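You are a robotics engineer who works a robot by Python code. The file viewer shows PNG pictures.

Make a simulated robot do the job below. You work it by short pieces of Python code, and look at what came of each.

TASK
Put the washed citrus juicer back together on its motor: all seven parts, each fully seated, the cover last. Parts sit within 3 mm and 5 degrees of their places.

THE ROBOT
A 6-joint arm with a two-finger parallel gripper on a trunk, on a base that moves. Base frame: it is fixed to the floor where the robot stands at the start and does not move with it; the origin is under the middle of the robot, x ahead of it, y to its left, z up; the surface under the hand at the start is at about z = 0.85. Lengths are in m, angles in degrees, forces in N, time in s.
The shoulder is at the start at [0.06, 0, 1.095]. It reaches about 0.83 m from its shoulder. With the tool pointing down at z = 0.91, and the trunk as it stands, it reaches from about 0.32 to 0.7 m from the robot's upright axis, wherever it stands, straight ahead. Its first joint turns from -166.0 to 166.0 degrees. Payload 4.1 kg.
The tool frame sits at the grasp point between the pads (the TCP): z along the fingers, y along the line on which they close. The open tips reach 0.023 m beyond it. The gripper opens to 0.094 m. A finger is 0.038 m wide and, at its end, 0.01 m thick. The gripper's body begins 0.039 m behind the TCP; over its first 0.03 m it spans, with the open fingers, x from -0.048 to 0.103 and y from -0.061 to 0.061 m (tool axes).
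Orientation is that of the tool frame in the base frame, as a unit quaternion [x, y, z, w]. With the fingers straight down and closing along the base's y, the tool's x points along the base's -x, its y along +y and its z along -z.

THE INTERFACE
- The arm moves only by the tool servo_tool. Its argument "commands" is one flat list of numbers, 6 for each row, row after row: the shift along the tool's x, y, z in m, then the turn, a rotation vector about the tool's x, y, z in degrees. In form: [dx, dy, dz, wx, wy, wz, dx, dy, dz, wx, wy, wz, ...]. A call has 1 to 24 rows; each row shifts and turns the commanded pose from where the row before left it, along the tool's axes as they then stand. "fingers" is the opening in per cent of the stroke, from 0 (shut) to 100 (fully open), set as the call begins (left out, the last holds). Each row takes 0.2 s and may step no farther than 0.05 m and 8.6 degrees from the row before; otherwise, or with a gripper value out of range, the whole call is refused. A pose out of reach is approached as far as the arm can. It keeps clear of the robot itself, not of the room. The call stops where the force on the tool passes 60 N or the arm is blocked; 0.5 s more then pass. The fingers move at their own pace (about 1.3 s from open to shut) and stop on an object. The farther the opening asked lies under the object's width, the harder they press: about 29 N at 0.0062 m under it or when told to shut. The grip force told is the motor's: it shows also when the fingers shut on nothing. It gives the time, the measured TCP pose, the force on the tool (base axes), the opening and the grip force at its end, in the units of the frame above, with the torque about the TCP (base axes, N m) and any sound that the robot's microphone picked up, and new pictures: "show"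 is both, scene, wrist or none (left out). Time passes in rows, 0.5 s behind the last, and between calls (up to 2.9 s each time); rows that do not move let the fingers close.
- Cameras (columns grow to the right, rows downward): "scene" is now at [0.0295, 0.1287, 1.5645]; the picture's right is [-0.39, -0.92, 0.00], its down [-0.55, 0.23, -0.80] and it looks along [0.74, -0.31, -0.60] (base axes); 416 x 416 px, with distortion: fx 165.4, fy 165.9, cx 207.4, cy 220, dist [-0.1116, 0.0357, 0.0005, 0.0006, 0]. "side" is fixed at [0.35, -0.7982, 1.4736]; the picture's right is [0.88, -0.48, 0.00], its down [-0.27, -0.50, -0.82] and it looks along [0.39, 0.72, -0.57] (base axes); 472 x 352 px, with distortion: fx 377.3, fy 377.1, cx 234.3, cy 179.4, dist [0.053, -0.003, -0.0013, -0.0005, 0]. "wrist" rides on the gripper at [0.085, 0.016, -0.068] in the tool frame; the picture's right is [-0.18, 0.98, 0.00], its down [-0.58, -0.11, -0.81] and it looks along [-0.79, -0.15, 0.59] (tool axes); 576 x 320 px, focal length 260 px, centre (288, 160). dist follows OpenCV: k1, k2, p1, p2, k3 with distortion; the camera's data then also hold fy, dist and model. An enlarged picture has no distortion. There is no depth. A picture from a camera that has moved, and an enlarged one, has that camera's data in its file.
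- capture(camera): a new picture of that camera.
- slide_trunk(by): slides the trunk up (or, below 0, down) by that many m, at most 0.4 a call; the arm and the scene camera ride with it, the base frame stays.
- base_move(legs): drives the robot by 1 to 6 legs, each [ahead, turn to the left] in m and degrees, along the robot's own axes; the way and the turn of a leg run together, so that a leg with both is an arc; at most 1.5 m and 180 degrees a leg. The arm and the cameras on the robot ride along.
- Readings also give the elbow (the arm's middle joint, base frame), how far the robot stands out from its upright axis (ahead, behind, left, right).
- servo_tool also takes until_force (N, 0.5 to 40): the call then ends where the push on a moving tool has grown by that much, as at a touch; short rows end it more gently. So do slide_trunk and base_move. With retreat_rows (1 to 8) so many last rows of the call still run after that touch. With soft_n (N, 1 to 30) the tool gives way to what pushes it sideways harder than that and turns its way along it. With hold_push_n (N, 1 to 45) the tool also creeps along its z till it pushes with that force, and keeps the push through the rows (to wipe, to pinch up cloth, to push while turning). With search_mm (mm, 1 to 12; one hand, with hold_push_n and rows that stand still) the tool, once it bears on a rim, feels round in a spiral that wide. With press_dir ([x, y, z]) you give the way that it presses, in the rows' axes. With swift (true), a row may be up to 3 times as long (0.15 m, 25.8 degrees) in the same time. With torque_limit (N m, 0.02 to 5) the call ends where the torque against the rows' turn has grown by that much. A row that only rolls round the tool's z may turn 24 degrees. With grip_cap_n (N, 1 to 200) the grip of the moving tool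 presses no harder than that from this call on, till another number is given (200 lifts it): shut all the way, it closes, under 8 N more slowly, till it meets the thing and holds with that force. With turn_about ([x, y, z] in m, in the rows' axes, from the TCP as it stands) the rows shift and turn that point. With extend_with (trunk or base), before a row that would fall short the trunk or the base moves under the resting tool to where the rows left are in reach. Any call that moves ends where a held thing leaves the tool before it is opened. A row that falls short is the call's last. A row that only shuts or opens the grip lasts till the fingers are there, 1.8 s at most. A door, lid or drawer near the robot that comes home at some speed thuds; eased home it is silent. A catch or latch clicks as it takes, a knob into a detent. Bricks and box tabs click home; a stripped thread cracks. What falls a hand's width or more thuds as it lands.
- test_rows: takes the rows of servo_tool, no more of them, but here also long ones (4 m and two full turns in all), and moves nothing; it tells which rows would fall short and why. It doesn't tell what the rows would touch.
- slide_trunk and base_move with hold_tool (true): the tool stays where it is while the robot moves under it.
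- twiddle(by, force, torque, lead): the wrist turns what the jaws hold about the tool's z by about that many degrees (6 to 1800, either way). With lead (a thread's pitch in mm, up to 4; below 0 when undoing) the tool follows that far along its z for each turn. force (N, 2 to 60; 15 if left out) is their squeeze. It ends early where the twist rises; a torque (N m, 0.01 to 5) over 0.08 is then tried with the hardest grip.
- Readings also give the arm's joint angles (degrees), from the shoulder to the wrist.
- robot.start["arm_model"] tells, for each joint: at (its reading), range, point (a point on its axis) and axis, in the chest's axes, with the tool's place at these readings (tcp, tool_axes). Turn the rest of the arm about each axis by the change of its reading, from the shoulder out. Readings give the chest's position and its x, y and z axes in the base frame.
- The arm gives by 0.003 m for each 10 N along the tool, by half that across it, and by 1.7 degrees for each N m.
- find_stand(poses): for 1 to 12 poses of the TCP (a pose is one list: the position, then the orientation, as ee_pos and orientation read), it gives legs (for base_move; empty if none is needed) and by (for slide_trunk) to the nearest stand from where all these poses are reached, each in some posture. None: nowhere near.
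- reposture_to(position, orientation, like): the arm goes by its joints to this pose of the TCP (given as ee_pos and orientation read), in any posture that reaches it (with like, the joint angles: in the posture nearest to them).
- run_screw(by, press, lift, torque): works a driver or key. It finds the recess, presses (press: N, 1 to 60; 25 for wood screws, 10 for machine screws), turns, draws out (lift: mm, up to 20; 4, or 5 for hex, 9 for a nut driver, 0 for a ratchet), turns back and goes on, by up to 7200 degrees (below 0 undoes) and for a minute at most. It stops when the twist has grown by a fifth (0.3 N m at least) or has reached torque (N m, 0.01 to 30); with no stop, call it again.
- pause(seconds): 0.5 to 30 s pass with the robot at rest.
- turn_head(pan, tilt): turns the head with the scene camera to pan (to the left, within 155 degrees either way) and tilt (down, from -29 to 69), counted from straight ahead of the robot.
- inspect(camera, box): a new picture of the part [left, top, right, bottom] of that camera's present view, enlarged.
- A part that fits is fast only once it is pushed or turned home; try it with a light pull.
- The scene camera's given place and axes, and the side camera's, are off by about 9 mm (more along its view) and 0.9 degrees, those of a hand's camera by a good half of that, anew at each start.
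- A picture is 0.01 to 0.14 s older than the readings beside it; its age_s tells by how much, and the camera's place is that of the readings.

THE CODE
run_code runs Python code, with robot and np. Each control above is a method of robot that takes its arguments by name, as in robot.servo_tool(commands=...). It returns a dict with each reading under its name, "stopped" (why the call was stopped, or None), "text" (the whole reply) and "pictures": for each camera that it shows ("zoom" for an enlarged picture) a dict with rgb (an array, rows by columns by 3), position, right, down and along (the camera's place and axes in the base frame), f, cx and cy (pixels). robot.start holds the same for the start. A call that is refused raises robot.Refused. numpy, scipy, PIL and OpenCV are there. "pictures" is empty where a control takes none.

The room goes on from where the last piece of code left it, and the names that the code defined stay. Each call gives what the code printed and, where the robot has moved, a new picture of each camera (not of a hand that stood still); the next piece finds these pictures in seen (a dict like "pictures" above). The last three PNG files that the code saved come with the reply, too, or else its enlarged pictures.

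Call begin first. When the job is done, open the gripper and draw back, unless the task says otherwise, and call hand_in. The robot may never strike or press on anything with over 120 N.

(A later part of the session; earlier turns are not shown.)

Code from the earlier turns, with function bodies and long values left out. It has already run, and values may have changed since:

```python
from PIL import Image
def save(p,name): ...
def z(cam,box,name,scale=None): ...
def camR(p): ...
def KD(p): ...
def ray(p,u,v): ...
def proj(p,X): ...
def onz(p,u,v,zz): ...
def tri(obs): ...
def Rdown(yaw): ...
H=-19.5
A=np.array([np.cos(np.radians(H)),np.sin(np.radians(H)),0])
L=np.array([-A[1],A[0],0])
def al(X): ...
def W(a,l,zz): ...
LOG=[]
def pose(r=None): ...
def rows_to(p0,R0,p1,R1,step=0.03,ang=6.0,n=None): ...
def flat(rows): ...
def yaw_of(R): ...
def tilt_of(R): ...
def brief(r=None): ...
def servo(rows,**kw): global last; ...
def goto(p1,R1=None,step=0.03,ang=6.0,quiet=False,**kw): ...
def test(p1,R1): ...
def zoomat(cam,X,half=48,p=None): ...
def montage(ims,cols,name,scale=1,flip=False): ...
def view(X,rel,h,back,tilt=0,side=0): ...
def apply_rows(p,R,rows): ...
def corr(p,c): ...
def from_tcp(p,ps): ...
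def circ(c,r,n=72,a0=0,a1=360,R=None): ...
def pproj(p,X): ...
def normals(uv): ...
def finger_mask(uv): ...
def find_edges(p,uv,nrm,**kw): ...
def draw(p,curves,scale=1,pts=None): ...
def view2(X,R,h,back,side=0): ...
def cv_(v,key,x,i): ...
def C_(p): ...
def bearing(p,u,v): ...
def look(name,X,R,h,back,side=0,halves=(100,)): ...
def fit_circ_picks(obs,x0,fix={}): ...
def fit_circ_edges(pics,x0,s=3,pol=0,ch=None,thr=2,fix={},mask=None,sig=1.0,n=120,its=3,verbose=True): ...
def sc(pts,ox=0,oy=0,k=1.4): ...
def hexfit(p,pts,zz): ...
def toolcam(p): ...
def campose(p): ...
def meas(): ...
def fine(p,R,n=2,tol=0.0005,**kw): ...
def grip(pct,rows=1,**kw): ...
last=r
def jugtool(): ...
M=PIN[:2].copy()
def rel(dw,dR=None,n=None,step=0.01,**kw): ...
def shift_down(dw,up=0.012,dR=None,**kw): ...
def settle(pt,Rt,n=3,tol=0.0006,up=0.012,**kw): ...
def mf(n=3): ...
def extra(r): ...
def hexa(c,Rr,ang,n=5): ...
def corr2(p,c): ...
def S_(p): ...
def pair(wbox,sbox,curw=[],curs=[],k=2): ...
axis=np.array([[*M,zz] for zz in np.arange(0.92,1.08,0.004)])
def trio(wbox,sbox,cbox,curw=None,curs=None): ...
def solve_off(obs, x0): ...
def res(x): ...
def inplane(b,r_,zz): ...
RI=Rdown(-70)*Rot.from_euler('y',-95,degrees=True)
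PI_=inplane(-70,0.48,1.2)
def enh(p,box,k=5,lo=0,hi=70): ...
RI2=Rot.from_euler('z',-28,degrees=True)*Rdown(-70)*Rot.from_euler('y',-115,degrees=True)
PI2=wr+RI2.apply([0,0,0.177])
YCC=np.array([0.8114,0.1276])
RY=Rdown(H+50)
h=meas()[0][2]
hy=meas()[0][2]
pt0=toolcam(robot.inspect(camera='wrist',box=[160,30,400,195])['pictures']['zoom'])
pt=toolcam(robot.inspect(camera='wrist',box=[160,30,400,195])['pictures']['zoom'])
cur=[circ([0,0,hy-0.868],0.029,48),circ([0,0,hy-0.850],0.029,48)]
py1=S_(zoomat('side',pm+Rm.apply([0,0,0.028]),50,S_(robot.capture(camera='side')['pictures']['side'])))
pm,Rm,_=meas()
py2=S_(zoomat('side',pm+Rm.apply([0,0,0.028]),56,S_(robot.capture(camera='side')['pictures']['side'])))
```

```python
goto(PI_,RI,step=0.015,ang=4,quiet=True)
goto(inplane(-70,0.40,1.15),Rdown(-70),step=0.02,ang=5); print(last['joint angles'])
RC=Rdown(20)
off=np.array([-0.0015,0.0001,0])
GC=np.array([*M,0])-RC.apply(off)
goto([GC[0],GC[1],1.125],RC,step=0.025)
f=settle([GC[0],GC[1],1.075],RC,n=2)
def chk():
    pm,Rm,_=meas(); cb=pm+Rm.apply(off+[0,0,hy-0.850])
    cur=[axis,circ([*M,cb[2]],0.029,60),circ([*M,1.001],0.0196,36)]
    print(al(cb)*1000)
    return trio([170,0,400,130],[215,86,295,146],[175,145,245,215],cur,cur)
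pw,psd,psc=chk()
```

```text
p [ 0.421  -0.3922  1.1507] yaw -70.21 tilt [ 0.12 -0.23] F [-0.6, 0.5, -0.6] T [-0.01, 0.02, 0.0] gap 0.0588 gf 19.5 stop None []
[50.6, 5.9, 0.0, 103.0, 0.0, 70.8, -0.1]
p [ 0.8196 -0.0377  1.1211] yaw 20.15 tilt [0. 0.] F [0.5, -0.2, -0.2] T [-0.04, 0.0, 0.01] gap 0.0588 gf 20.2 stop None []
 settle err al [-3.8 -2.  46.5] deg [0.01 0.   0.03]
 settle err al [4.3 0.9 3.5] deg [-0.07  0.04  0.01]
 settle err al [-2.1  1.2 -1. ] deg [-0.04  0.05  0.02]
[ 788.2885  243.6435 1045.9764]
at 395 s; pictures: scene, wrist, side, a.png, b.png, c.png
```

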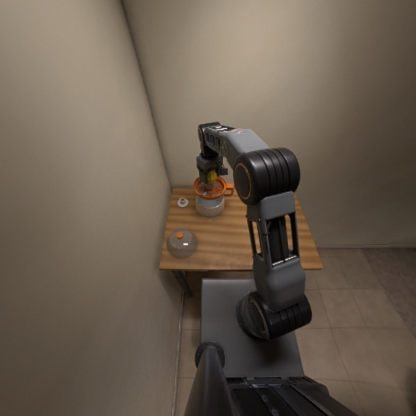

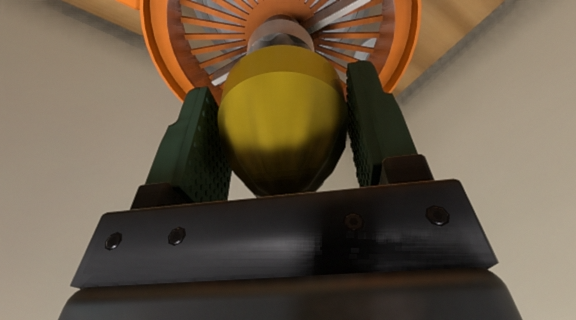

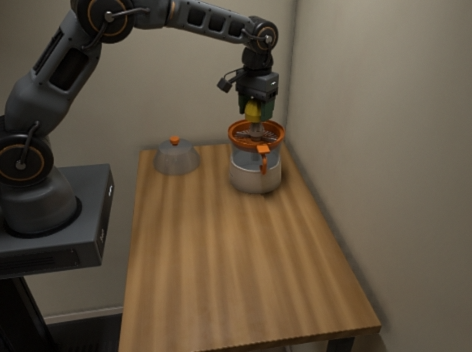

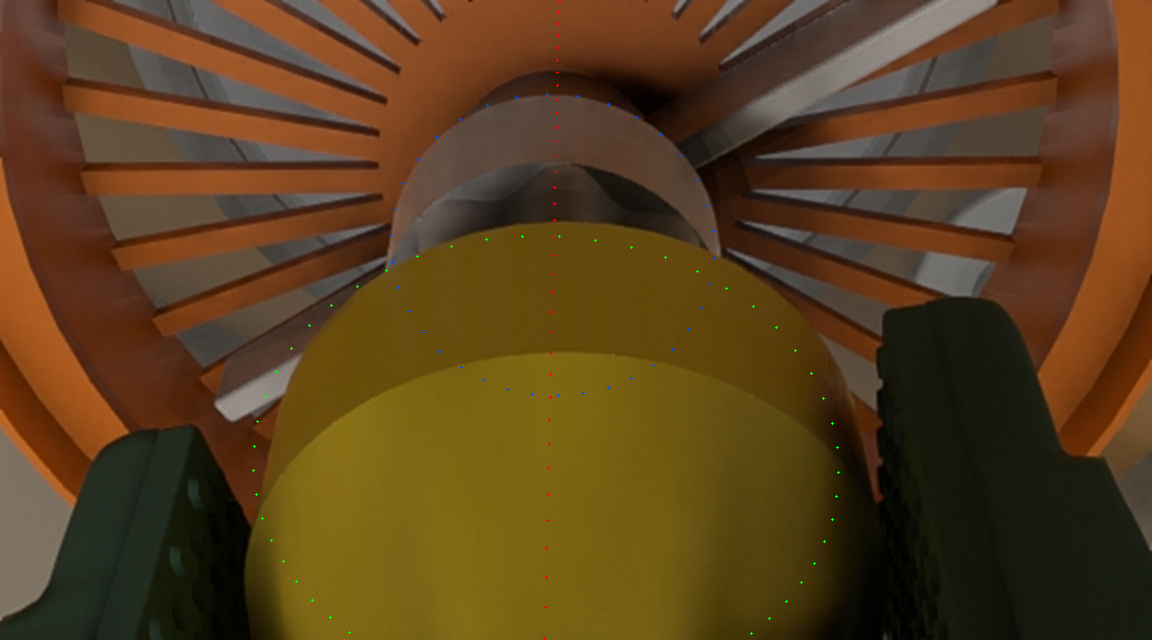

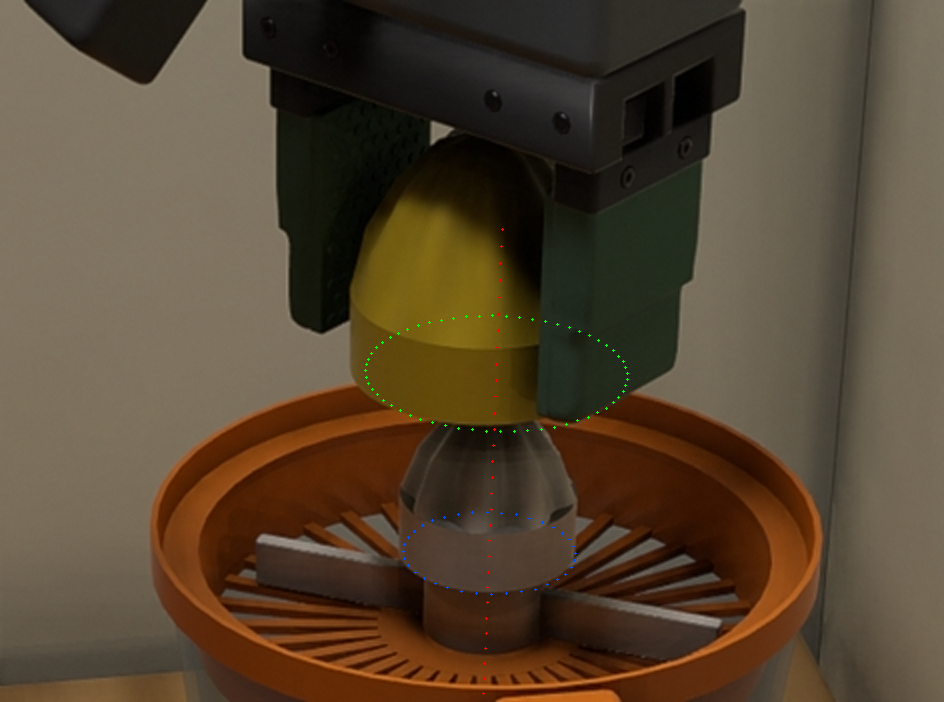

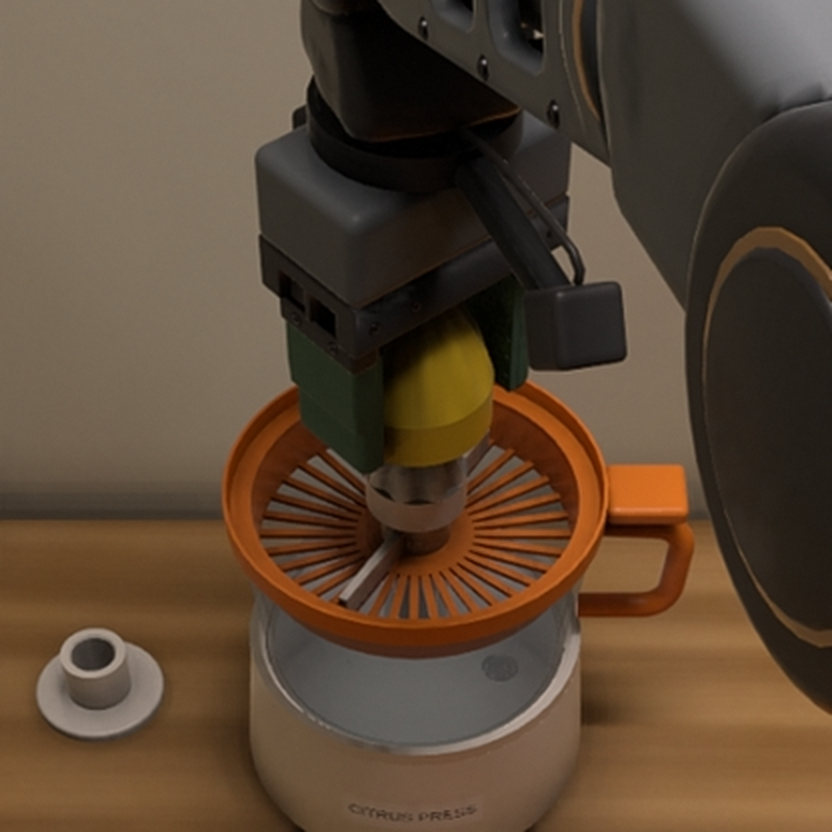

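```python
rel(0.0022*A+[0,0,-0.020],step=0.002,until_force=3); print(extra(last)); mf()
pw,psd,psc=chk()
```

```text
[]
  al [ 789.9  242.9 1053.1] yaw 19.9 F(a,l,z) [-0.   0.2 -0.2] T(a,l,z) [ 0.01 -0.02  0.  ] gap 0.0588 []
[ 791.4225  243.9301 1026.3242]
at 398 s; pictures: scene, wrist, side, a.png, b.png, c.png
```

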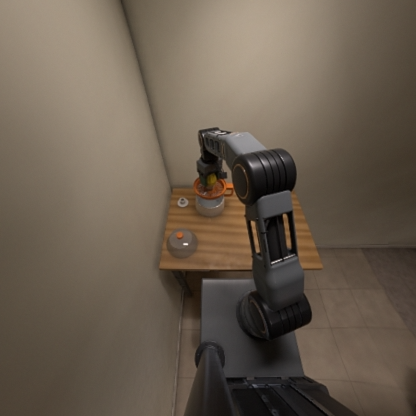

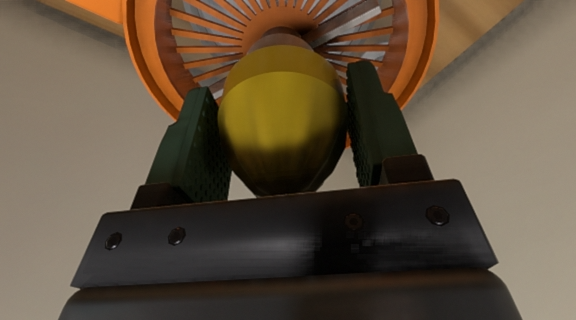

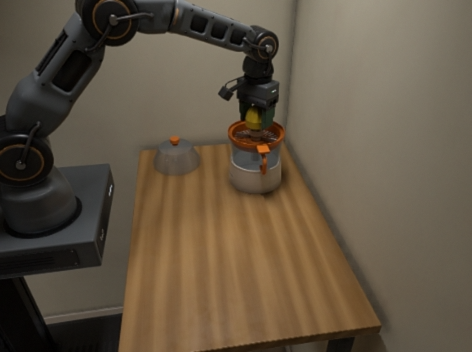

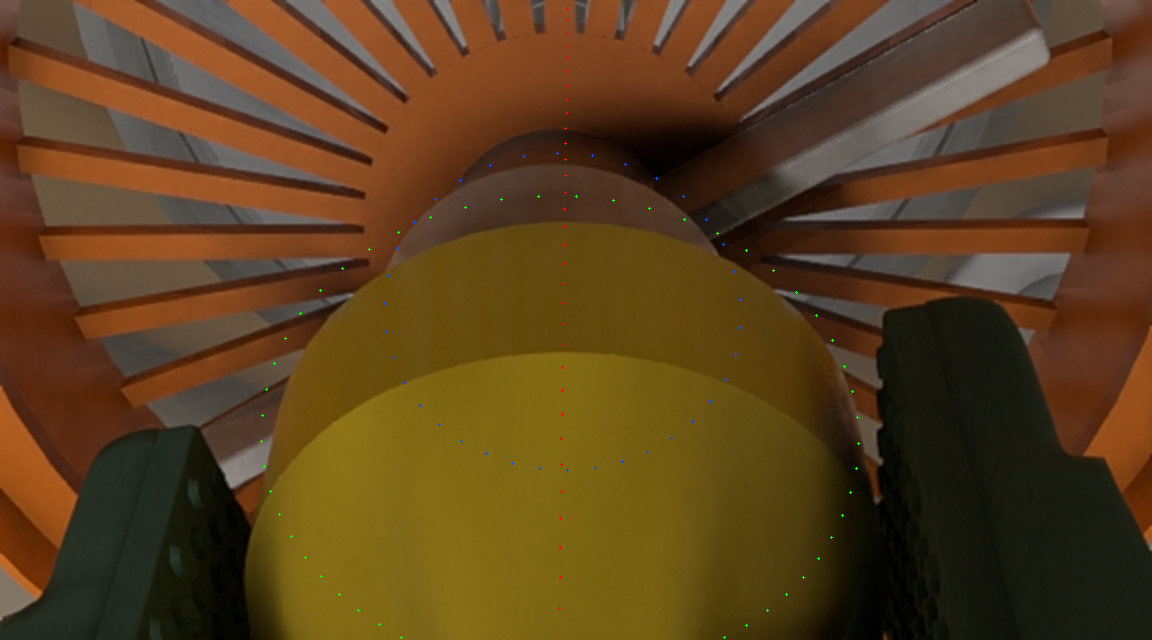

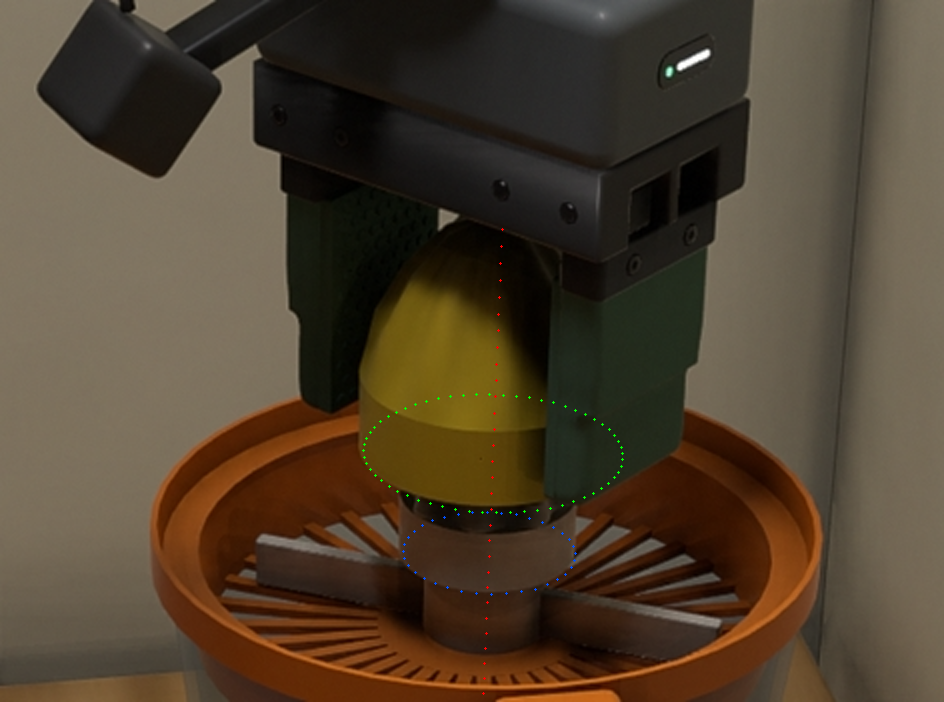

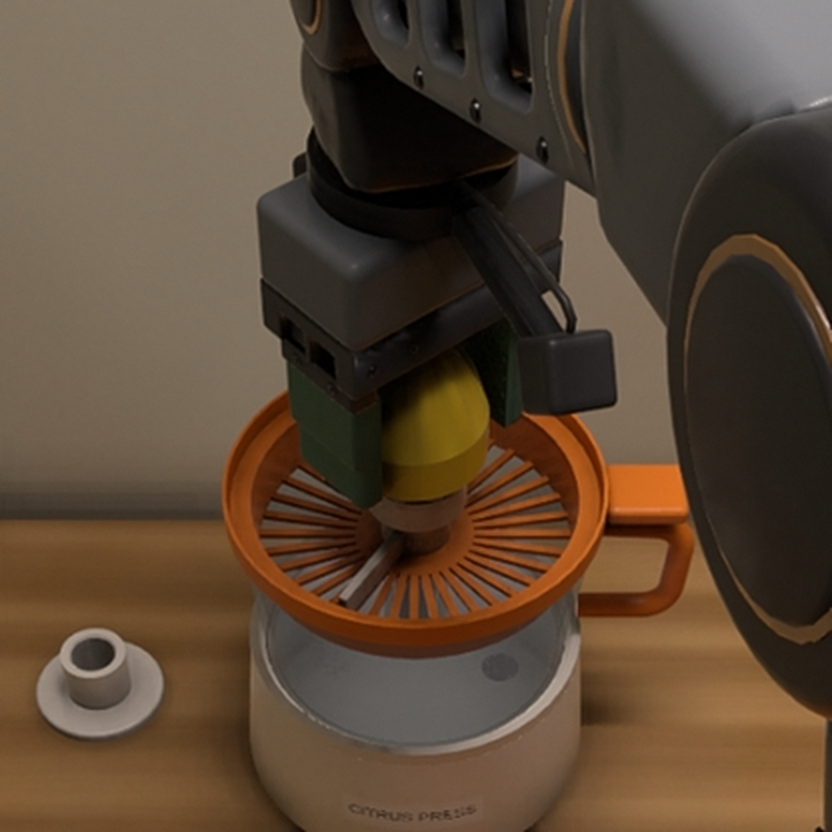

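```python
rel(-0.0008*L+0.0001*A+[0,0,-0.006],step=0.0015,until_force=3); print(extra(last)); mf()
rel([0,0,-0.030],step=0.00125,until_force=3); print(extra(last)); mf()
pw,psd,psc=chk()
```

```text
[]
  al [ 790.3  242.3 1047.8] yaw 19.9 F(a,l,z) [-0.2  0.3 -0.1] T(a,l,z) [0.   0.02 0.03] gap 0.0588 []
Traceback (most recent call last):
  File "code75", line 3, in <module>
    rel([0,0,-0.030],step=0.00125,until_force=3); print(extra(last)); mf()
    ~~~^^^^^^^^^^^^^^^^^^^^^^^^^^^^^^^^^^^^^^^^^
  File "code31", line 5, in rel
    return servo(rows_to(p,R,p+np.array(dw,float),R1,step=step,n=n),**kw)
  File "code8", line 30, in servo
    last=robot.servo_tool(commands=flat(rows),**kw); LOG.append((rows,kw,{k:v for k,v in last.items() if k!='pictures'}))
Refused: commands must be a list of 6 to 144 entries
at 400 s; pictures: scene, wrist, side
```

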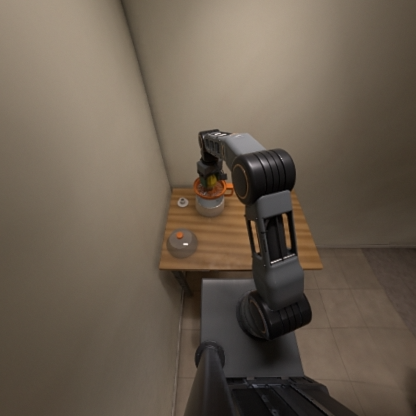

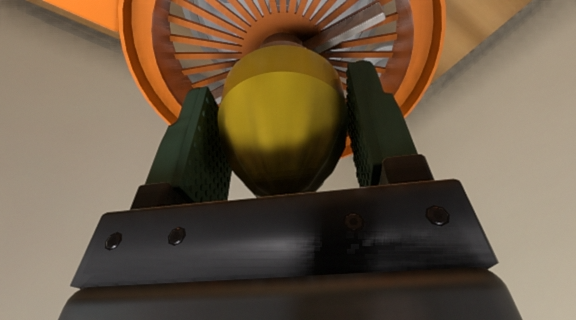

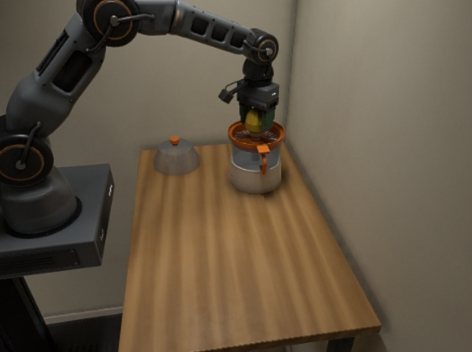

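```python
rel([0,0,-0.030],n=24,until_force=3); print(extra(last)); mf()
pw,psd,psc=chk()
```

```text
["stopped in row 18: the force on the tool changed by as much as was asked; the commanded pose now lies on the row's line, as far along as the tool got"]
  al [ 791.   242.8 1027.5] yaw 19.9 F(a,l,z) [-0.1  0.2  0.4] T(a,l,z) [ 0.01 -0.01  0.  ] gap 0.0588 []
[ 791.818   243.6611 1000.3398]
at 405 s; pictures: scene, wrist, side, a.png, b.png, c.png
```

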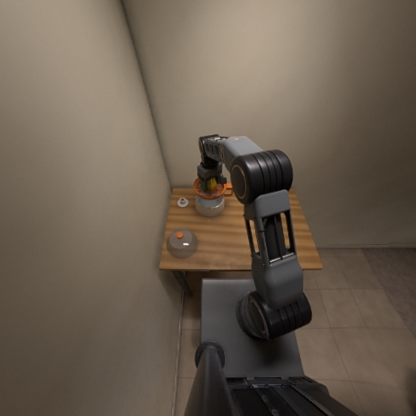

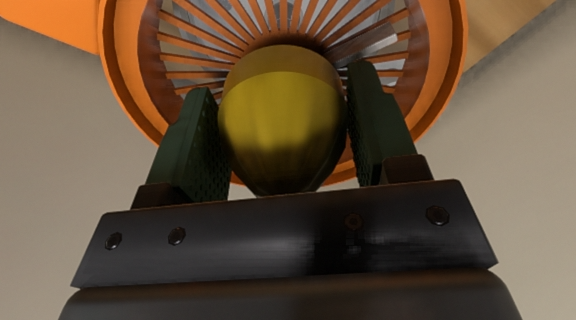

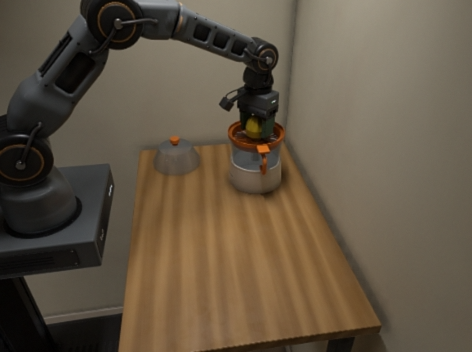

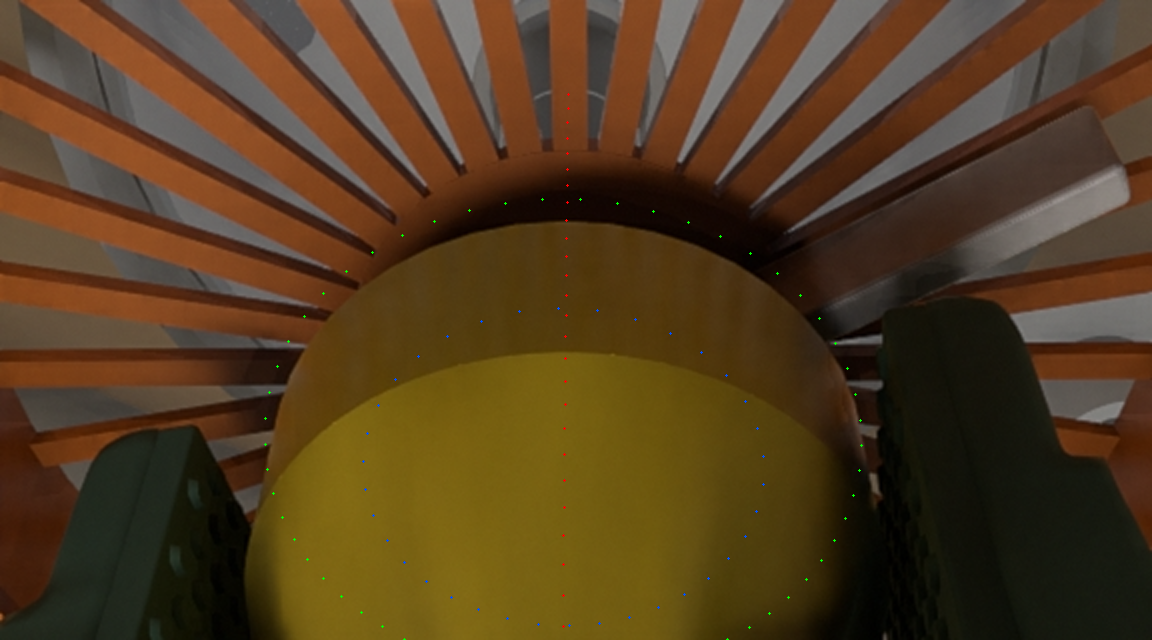

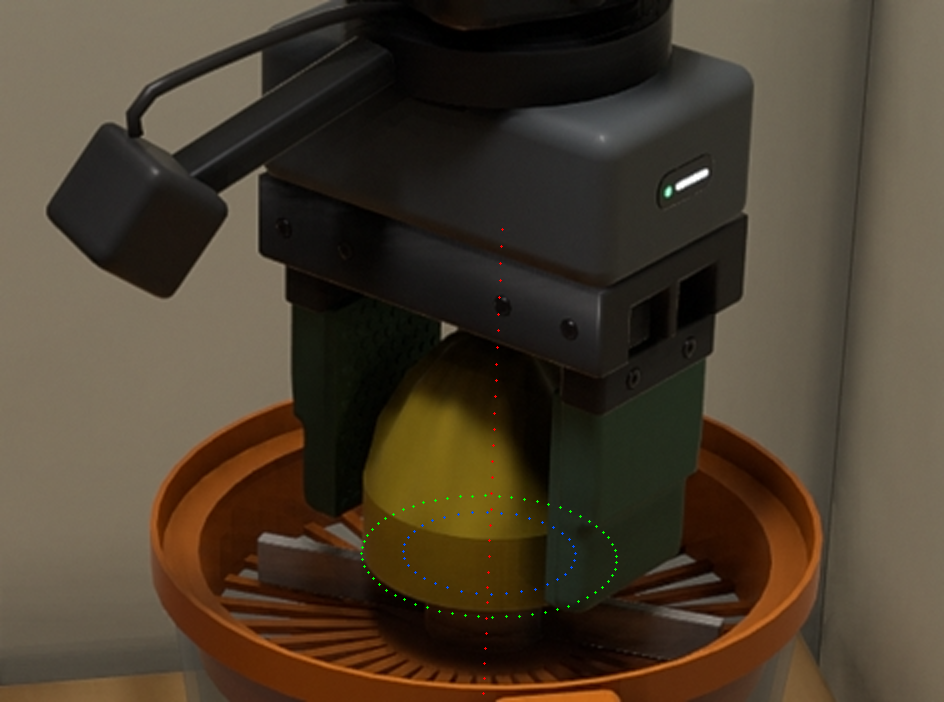

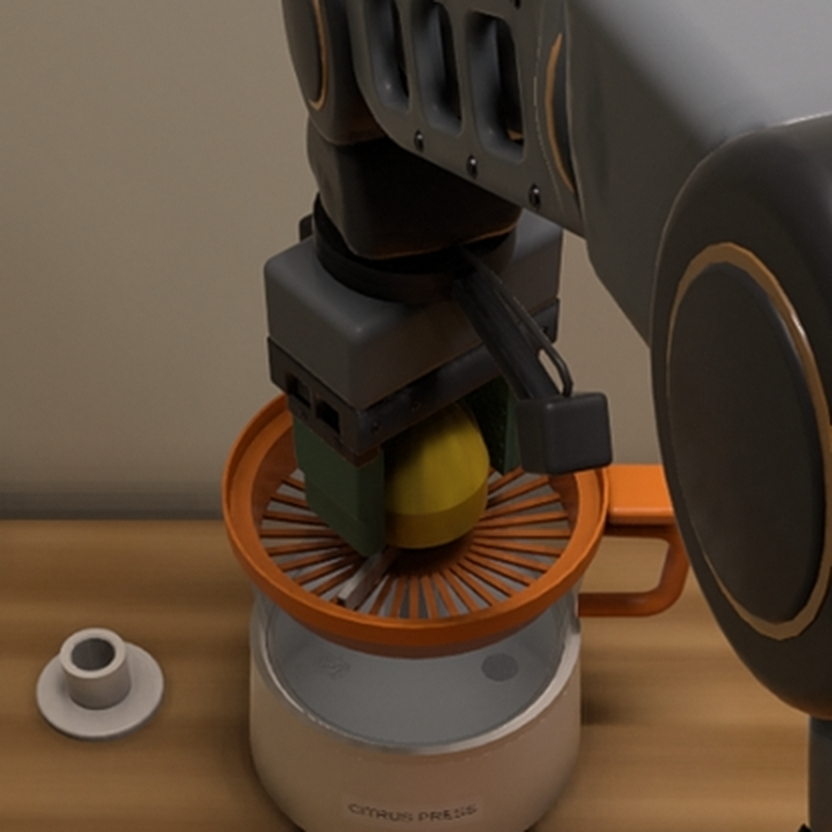

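```python
rel(-0.0004*L-0.0003*A,n=1); mf()
for i in range(6):
    rel([0,0,-0.0008],n=1); e=extra(last)
    if e: print(e)
    F=mf()
    if F[2]>6: break
pw,psd,psc=chk()
```

```text
al [ 790.7  242.3 1029.6] yaw 19.9 F(a,l,z) [ 0.1 -0.  -0.4] T(a,l,z) [-0.02  0.02  0.03] gap 0.0588 []
  al [ 789.1  242.2 1027.2] yaw 19.9 F(a,l,z) [ 0.4 -0.3  0.6] T(a,l,z) [ 0.02 -0.02  0.02] gap 0.0588 []
  al [ 789.1  242.2 1027.1] yaw 19.9 F(a,l,z) [ 0.1 -0.3  2.5] T(a,l,z) [ 0.02  0.02 -0.01] gap 0.0588 []
  al [ 790.5  242.3 1028.5] yaw 19.9 F(a,l,z) [-0.3 -0.6  4.6] T(a,l,z) [-0.    0.07 -0.02] gap 0.0588 []
  al [ 791.9  240.3 1027.5] yaw 20.0 F(a,l,z) [-0.4  0.2  4. ] T(a,l,z) [ 0.01  0.   -0.01] gap 0.0588 []
  al [ 789.3  241.3 1027.5] yaw 20.0 F(a,l,z) [ 0.4 -0.   6.6] T(a,l,z) [ 0.03 -0.01 -0.01] gap 0.0588 []
[790.7117 242.0205 999.9644]
at 412 s; pictures: scene, wrist, side, a.png, b.png, c.png
```

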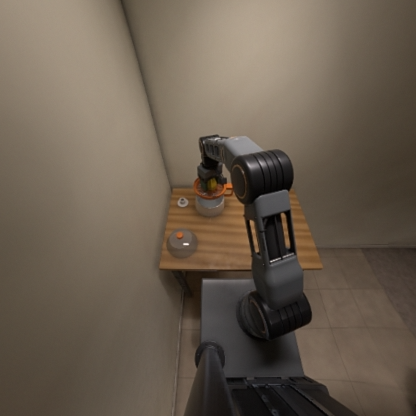

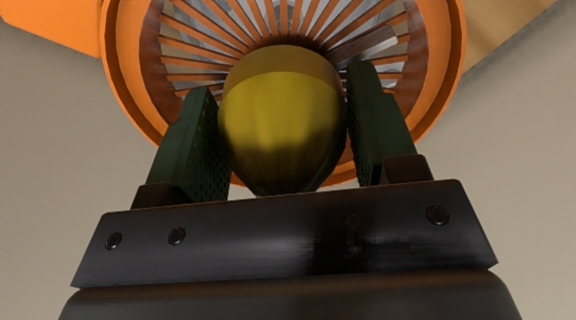

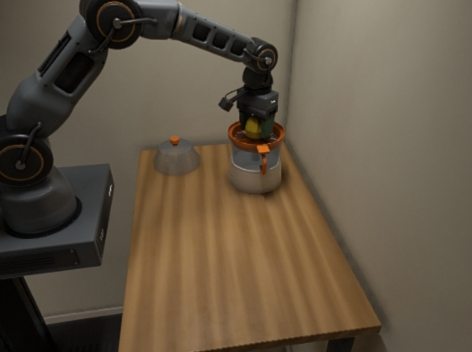

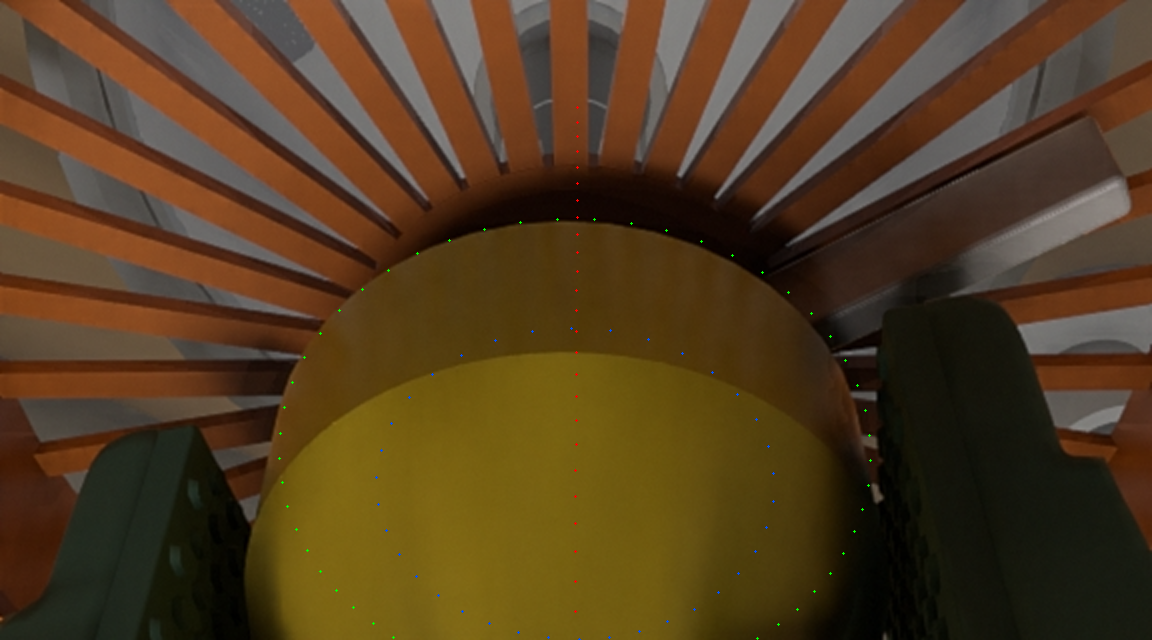

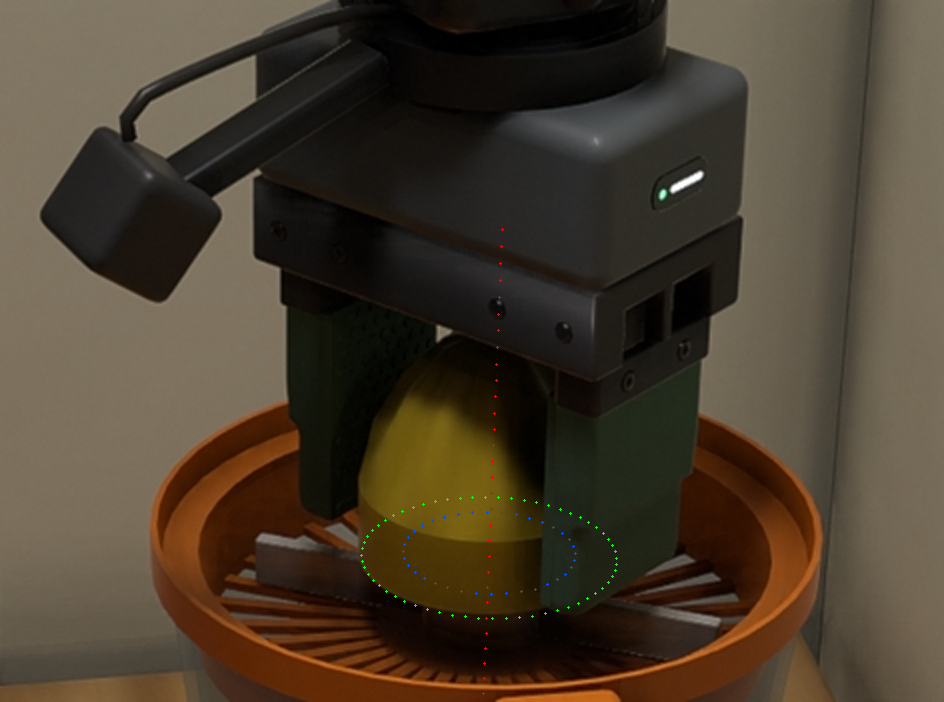

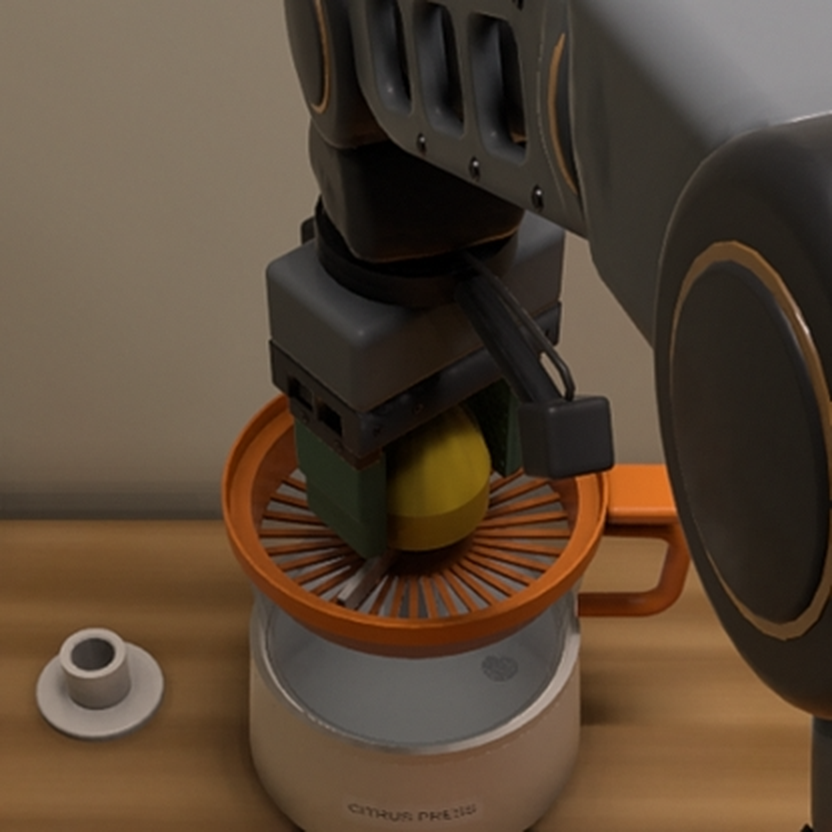

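```python
rr=[r_ for rows,kw,r_ in LOG if np.allclose(r_['ee_pos'],[0.3657,-0.4638,1.2588],atol=2e-4)][0]
pT,RT_=pose(rr)
def intool(p,pT,RT_):
    q=dict(p); q['position']=RT_.inv().apply(np.array(p['position'])-pT)
    for k in ('right','down','along'): q[k]=RT_.inv().apply(p[k])
    return q
q2=intool(py2,pT,RT_)
mouth,e=fit_circ_picks([(q2,sc([(150,340),(718,330),(440,596),(435,76),(230,527),(640,518),(230,165),(640,150)],k=2))],[0,0,0.028,0.029],fix={3:0.029}); print('mouth',mouth*1000,e)
fx={0:mouth[0],1:mouth[1]}
for nm,pts,r0,z0 in [('inner mouth',[(214,340),(657,330),(440,542),(435,128)],0.022,0.028),('inner cyl end',[(246,315),(641,310),(445,492)],0.021,0.012),('inner top',[(374,282),(530,280),(452,208),(452,356)],0.008,-0.012),('outer shoulder',[(435,55),(300,88),(570,83)],0.029,0.01)]:
    c,e=fit_circ_picks([(q2,sc(pts,k=2))],[0,0,z0,r0],fix=fx if nm!='outer shoulder' else {**fx,3:0.029}); print(nm,'depth',round((mouth[2]-c[2])*1000,1),'R',round(c[3]*1000,1),e)
```

```text
mouth [-0.9073 -0.9125 23.0823 29.    ] [ 0.1 -0.1 -0.4 -0.   0.5 -0.  -0.5  0.4]
inner mouth depth 2.1 R 22.9 [ 0.2 -0.5  0.1  0.2]
inner cyl end depth 19.2 R 21.2 [ 0.1 -0.1 -0. ]
inner top depth 40.5 R 9.0 [ 0.  -0.2  0.1  0.1]
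outer shoulder depth 27.3 R 29.0 [-0.2  0.5 -0.1]
at 412 s; pictures: none, as the robot has not moved
```

```python
rel([0,0,0.002],n=2); mf()
grip(82,rows=2)
rel([0,0,0.085],step=0.012); brief()
CVC=np.array([0.6630,0.1589]); RV=Rdown(H+60)
goto([0.72,0.06,1.12],RV,fingers=55,quiet=True)
psd=S_(robot.inspect(camera='side',box=[215,98,295,158])['pictures']['zoom'])
Image.fromarray(draw(psd,[circ([*M,1.0005],0.029,60),circ([*M,1.056],0.001,6),circ([*M,1.007],0.0758,90)],2)).save('b.png')
goto([*CVC,1.03]+RV.apply([0.04,0,0]),RV,step=0.015,until_force=5)
servo([[0]*6]*2)
f=C_(robot.capture(camera='wrist')['pictures']['wrist'])
zz=C_(robot.inspect(camera='wrist',box=[170,0,410,140])['pictures']['zoom'])
montage([draw(zz,[circ([*CVC,0.9363],0.013,36),circ([*CVC,0.9097],0.0492,72),circ([*CVC,0.850],0.072,90)],2)],1,'a.png')
z("side",[140,120,220,180],'c.png',2)
```

```text
al [ 789.7  242.2 1028.3] yaw 20.0 F(a,l,z) [ 0.6 -0.2  2.5] T(a,l,z) [ 0.01 -0.04 -0.02] gap 0.0588 []
p [ 0.8261 -0.0363  1.0254] yaw 20.04 tilt [-0.11 -0.02] F [0.2, -0.2, -0.6] T [0.0, 0.01, 0.0] gap 0.0771 gf 0.0 stop None []
p [ 0.8242 -0.0369  1.11  ] yaw 20.04 tilt [ 0.02 -0.11] F [-1.2, 0.2, -0.2] T [0.05, -0.01, 0.03] gap 0.0771 gf 0.2 stop None []
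p [0.6323 0.1345 1.0306] yaw 40.49 tilt [0.18 0.19] F [0.2, 0.3, -0.1] T [0.0, -0.03, 0.01] gap 0.0523 gf 0.1 stop None []
at 424 s; pictures: scene, wrist, side, b.png, a.png, c.png
```

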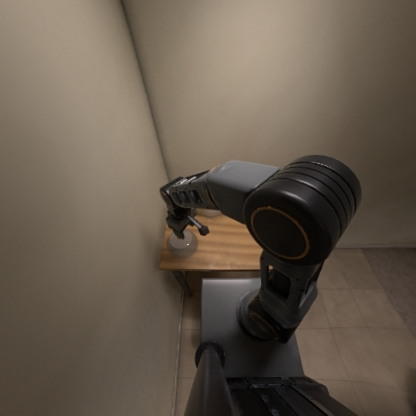

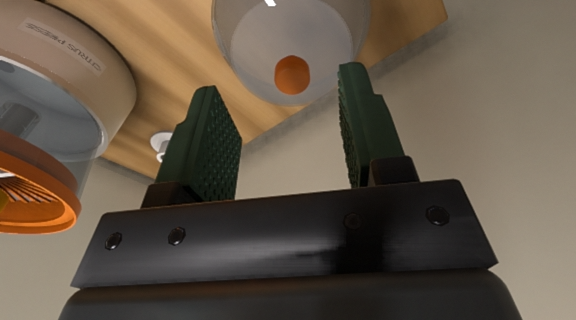

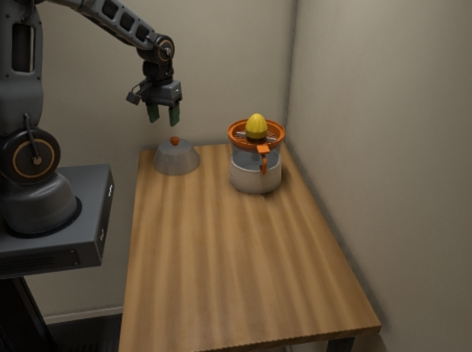

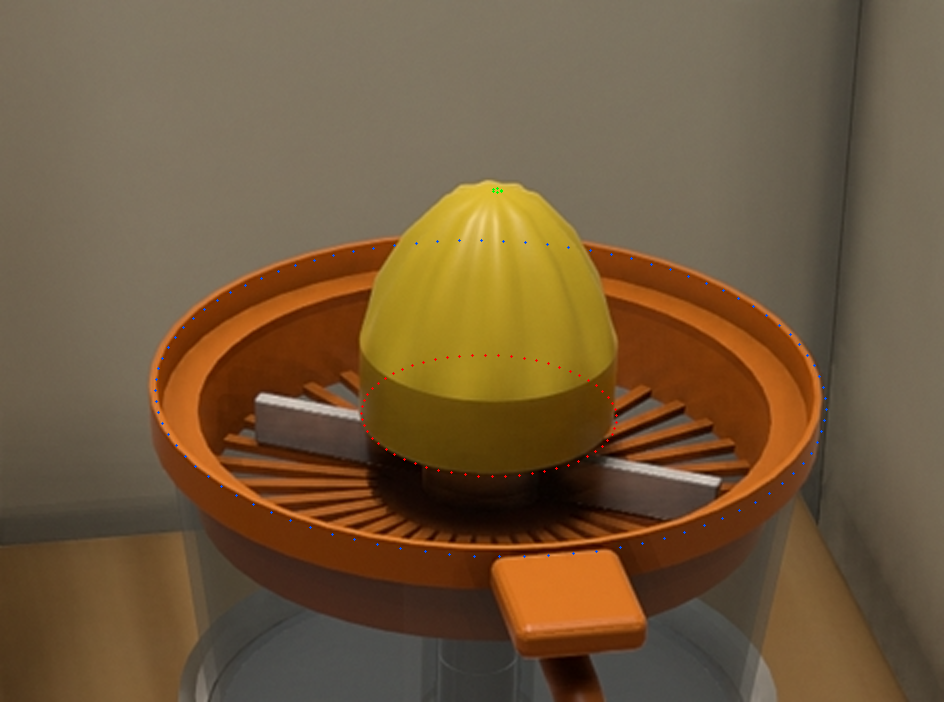

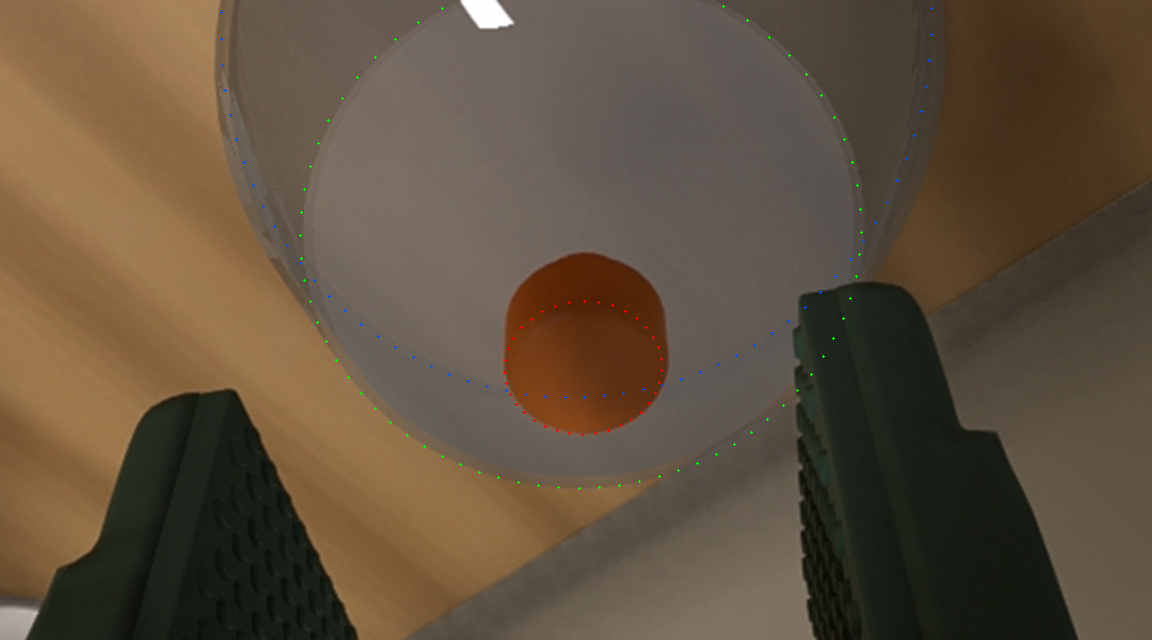

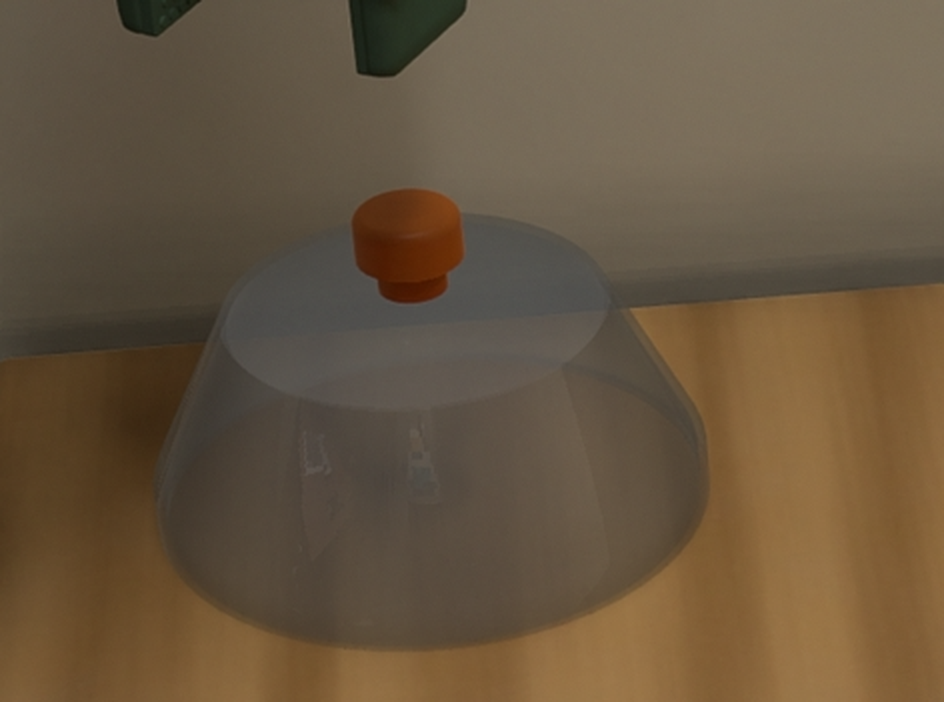

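```python
CVC=np.array([0.6629,0.1591])
goto([*CVC,1.0],RV,step=0.01,until_force=4)
f=settle([*CVC,0.975],RV,n=1,until_force=4)
pm=meas()[0]
rel([0,0,0.9395-pm[2]],step=0.004,until_force=4); print(extra(last)); brief()
h=meas()[0][2]
pt=toolcam(robot.inspect(camera='wrist',box=[120,0,440,180])['pictures']['zoom'])
montage([draw(pt,[circ([0,0,h-0.9363],0.0133,36),circ([0,0,h-0.9097],0.0492,72),circ([0,0,h-0.850],0.072,90)],2)],1,'a.png')
z("side",[135,110,225,180],'b.png',2)
```

```text
p [0.6609 0.1577 1.0021] yaw 40.35 tilt [0.03 0.25] F [-0.6, 0.2, 0.1] T [0.02, -0.03, 0.01] gap 0.0523 gf 0.0 stop None []
 settle err al [-1.1 -2.3 27.3] deg [ 0.2  -0.05 -0.13]
 settle err al [ 0.1  1.9 -0.4] deg [ 0.18 -0.07  0.02]
[]
p [0.6628 0.1613 0.9425] yaw 40.60 tilt [0.03 0.25] F [0.1, -0.7, -0.5] T [0.05, 0.01, 0.0] gap 0.0523 gf 0.1 stop None []
at 432 s; pictures: scene, wrist, side, a.png, b.png
```

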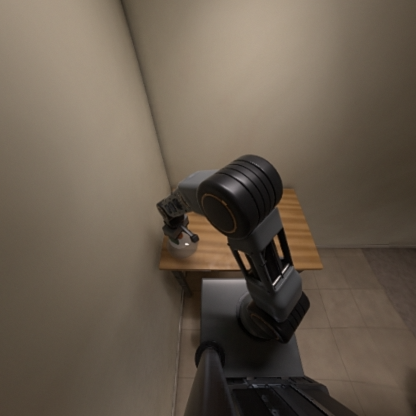

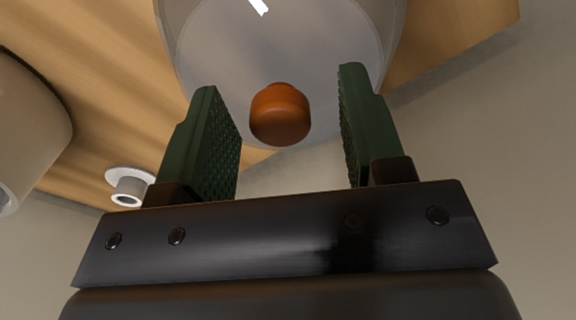

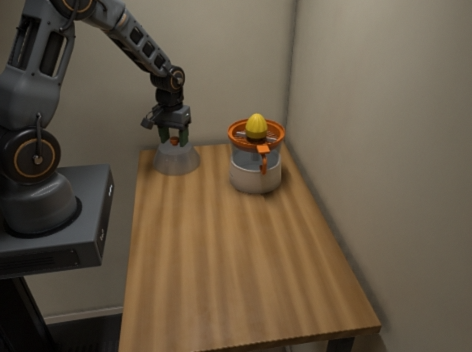

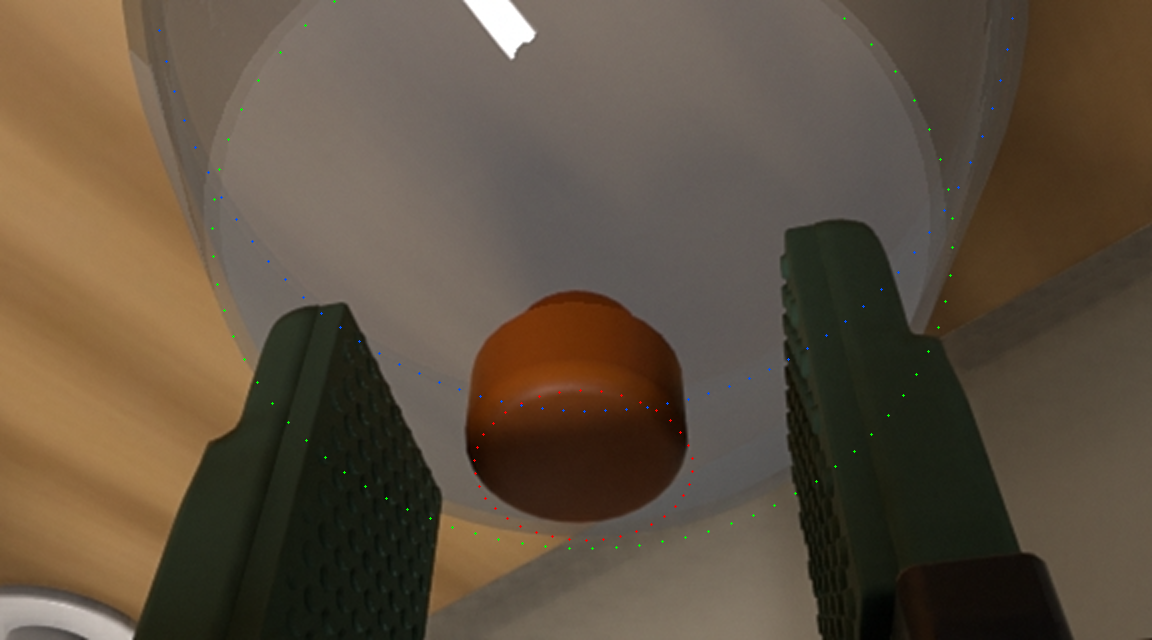

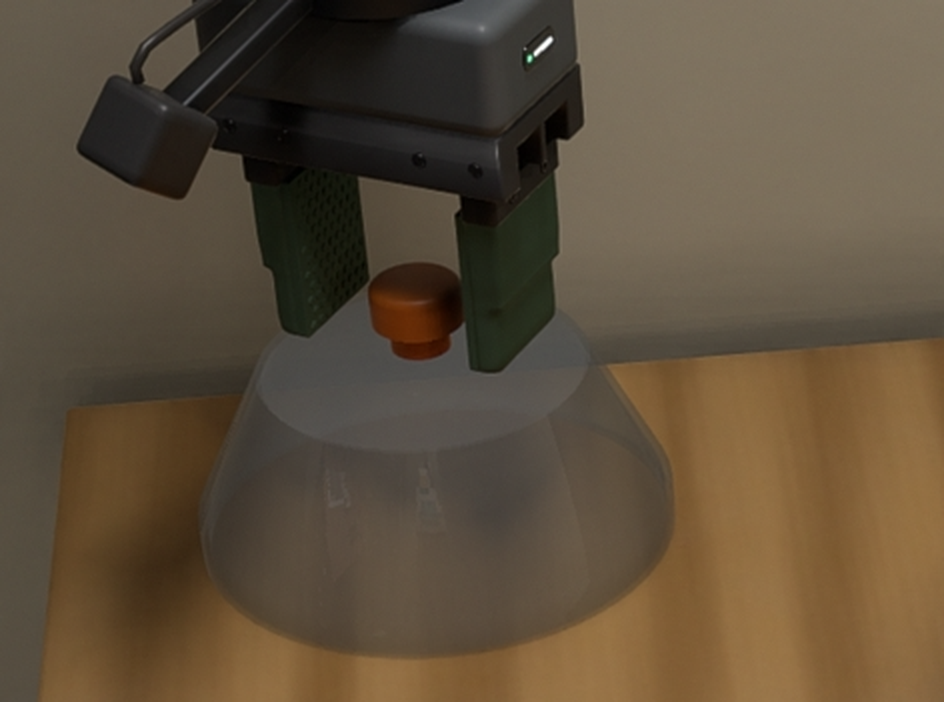

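```python
servo([[0.0006,-0.0004,0.0012,0,0,0]]*2+[[0]*6],until_force=4); brief()
grip(0,rows=1,grip_cap_n=26); mf()
hc=meas()[0][2]; print('hc',hc)
pt0=toolcam(robot.inspect(camera='wrist',box=[120,0,440,180])['pictures']['zoom'])
rel([0,0,0.03],step=0.005); mf()
pt=toolcam(robot.inspect(camera='wrist',box=[120,0,440,180])['pictures']['zoom'])
cur=[circ([0,0,hc-0.9363],0.0133,36),circ([0,0,hc-0.9097],0.0492,72),circ([0,0,hc-0.850],0.072,90)]
montage([draw(pt0,cur,1.5),draw(pt,cur,1.5)],2,'a.png')
pcv=S_(z("side",[135,100,225,180],'b.png',2))
```

```text
p [0.6622 0.1576 0.9384] yaw 40.35 tilt [0.07 0.15] F [-0.7, 0.2, 0.5] T [0.02, -0.02, 0.0] gap 0.0523 gf 0.1 stop None []
p [0.6622 0.1579 0.9397] yaw 40.50 tilt [-0.47 -0.05] F [0.2, 0.0, 0.3] T [0.03, 0.01, -0.01] gap 0.0266 gf 25.7 stop None []
  al [571.4 369.9 939.7] yaw 40.5 F(a,l,z) [ 0.5 -0.   0.1] T(a,l,z) [ 0.04  0.01 -0.02] gap 0.0266 []
hc 0.9392354748570018
  al [572.4 371.6 966.8] yaw 40.5 F(a,l,z) [-0.1  0.1 -0.7] T(a,l,z) [0.01 0.01 0.01] gap 0.0266 []
at 437 s; pictures: scene, wrist, side, a.png, b.png
```

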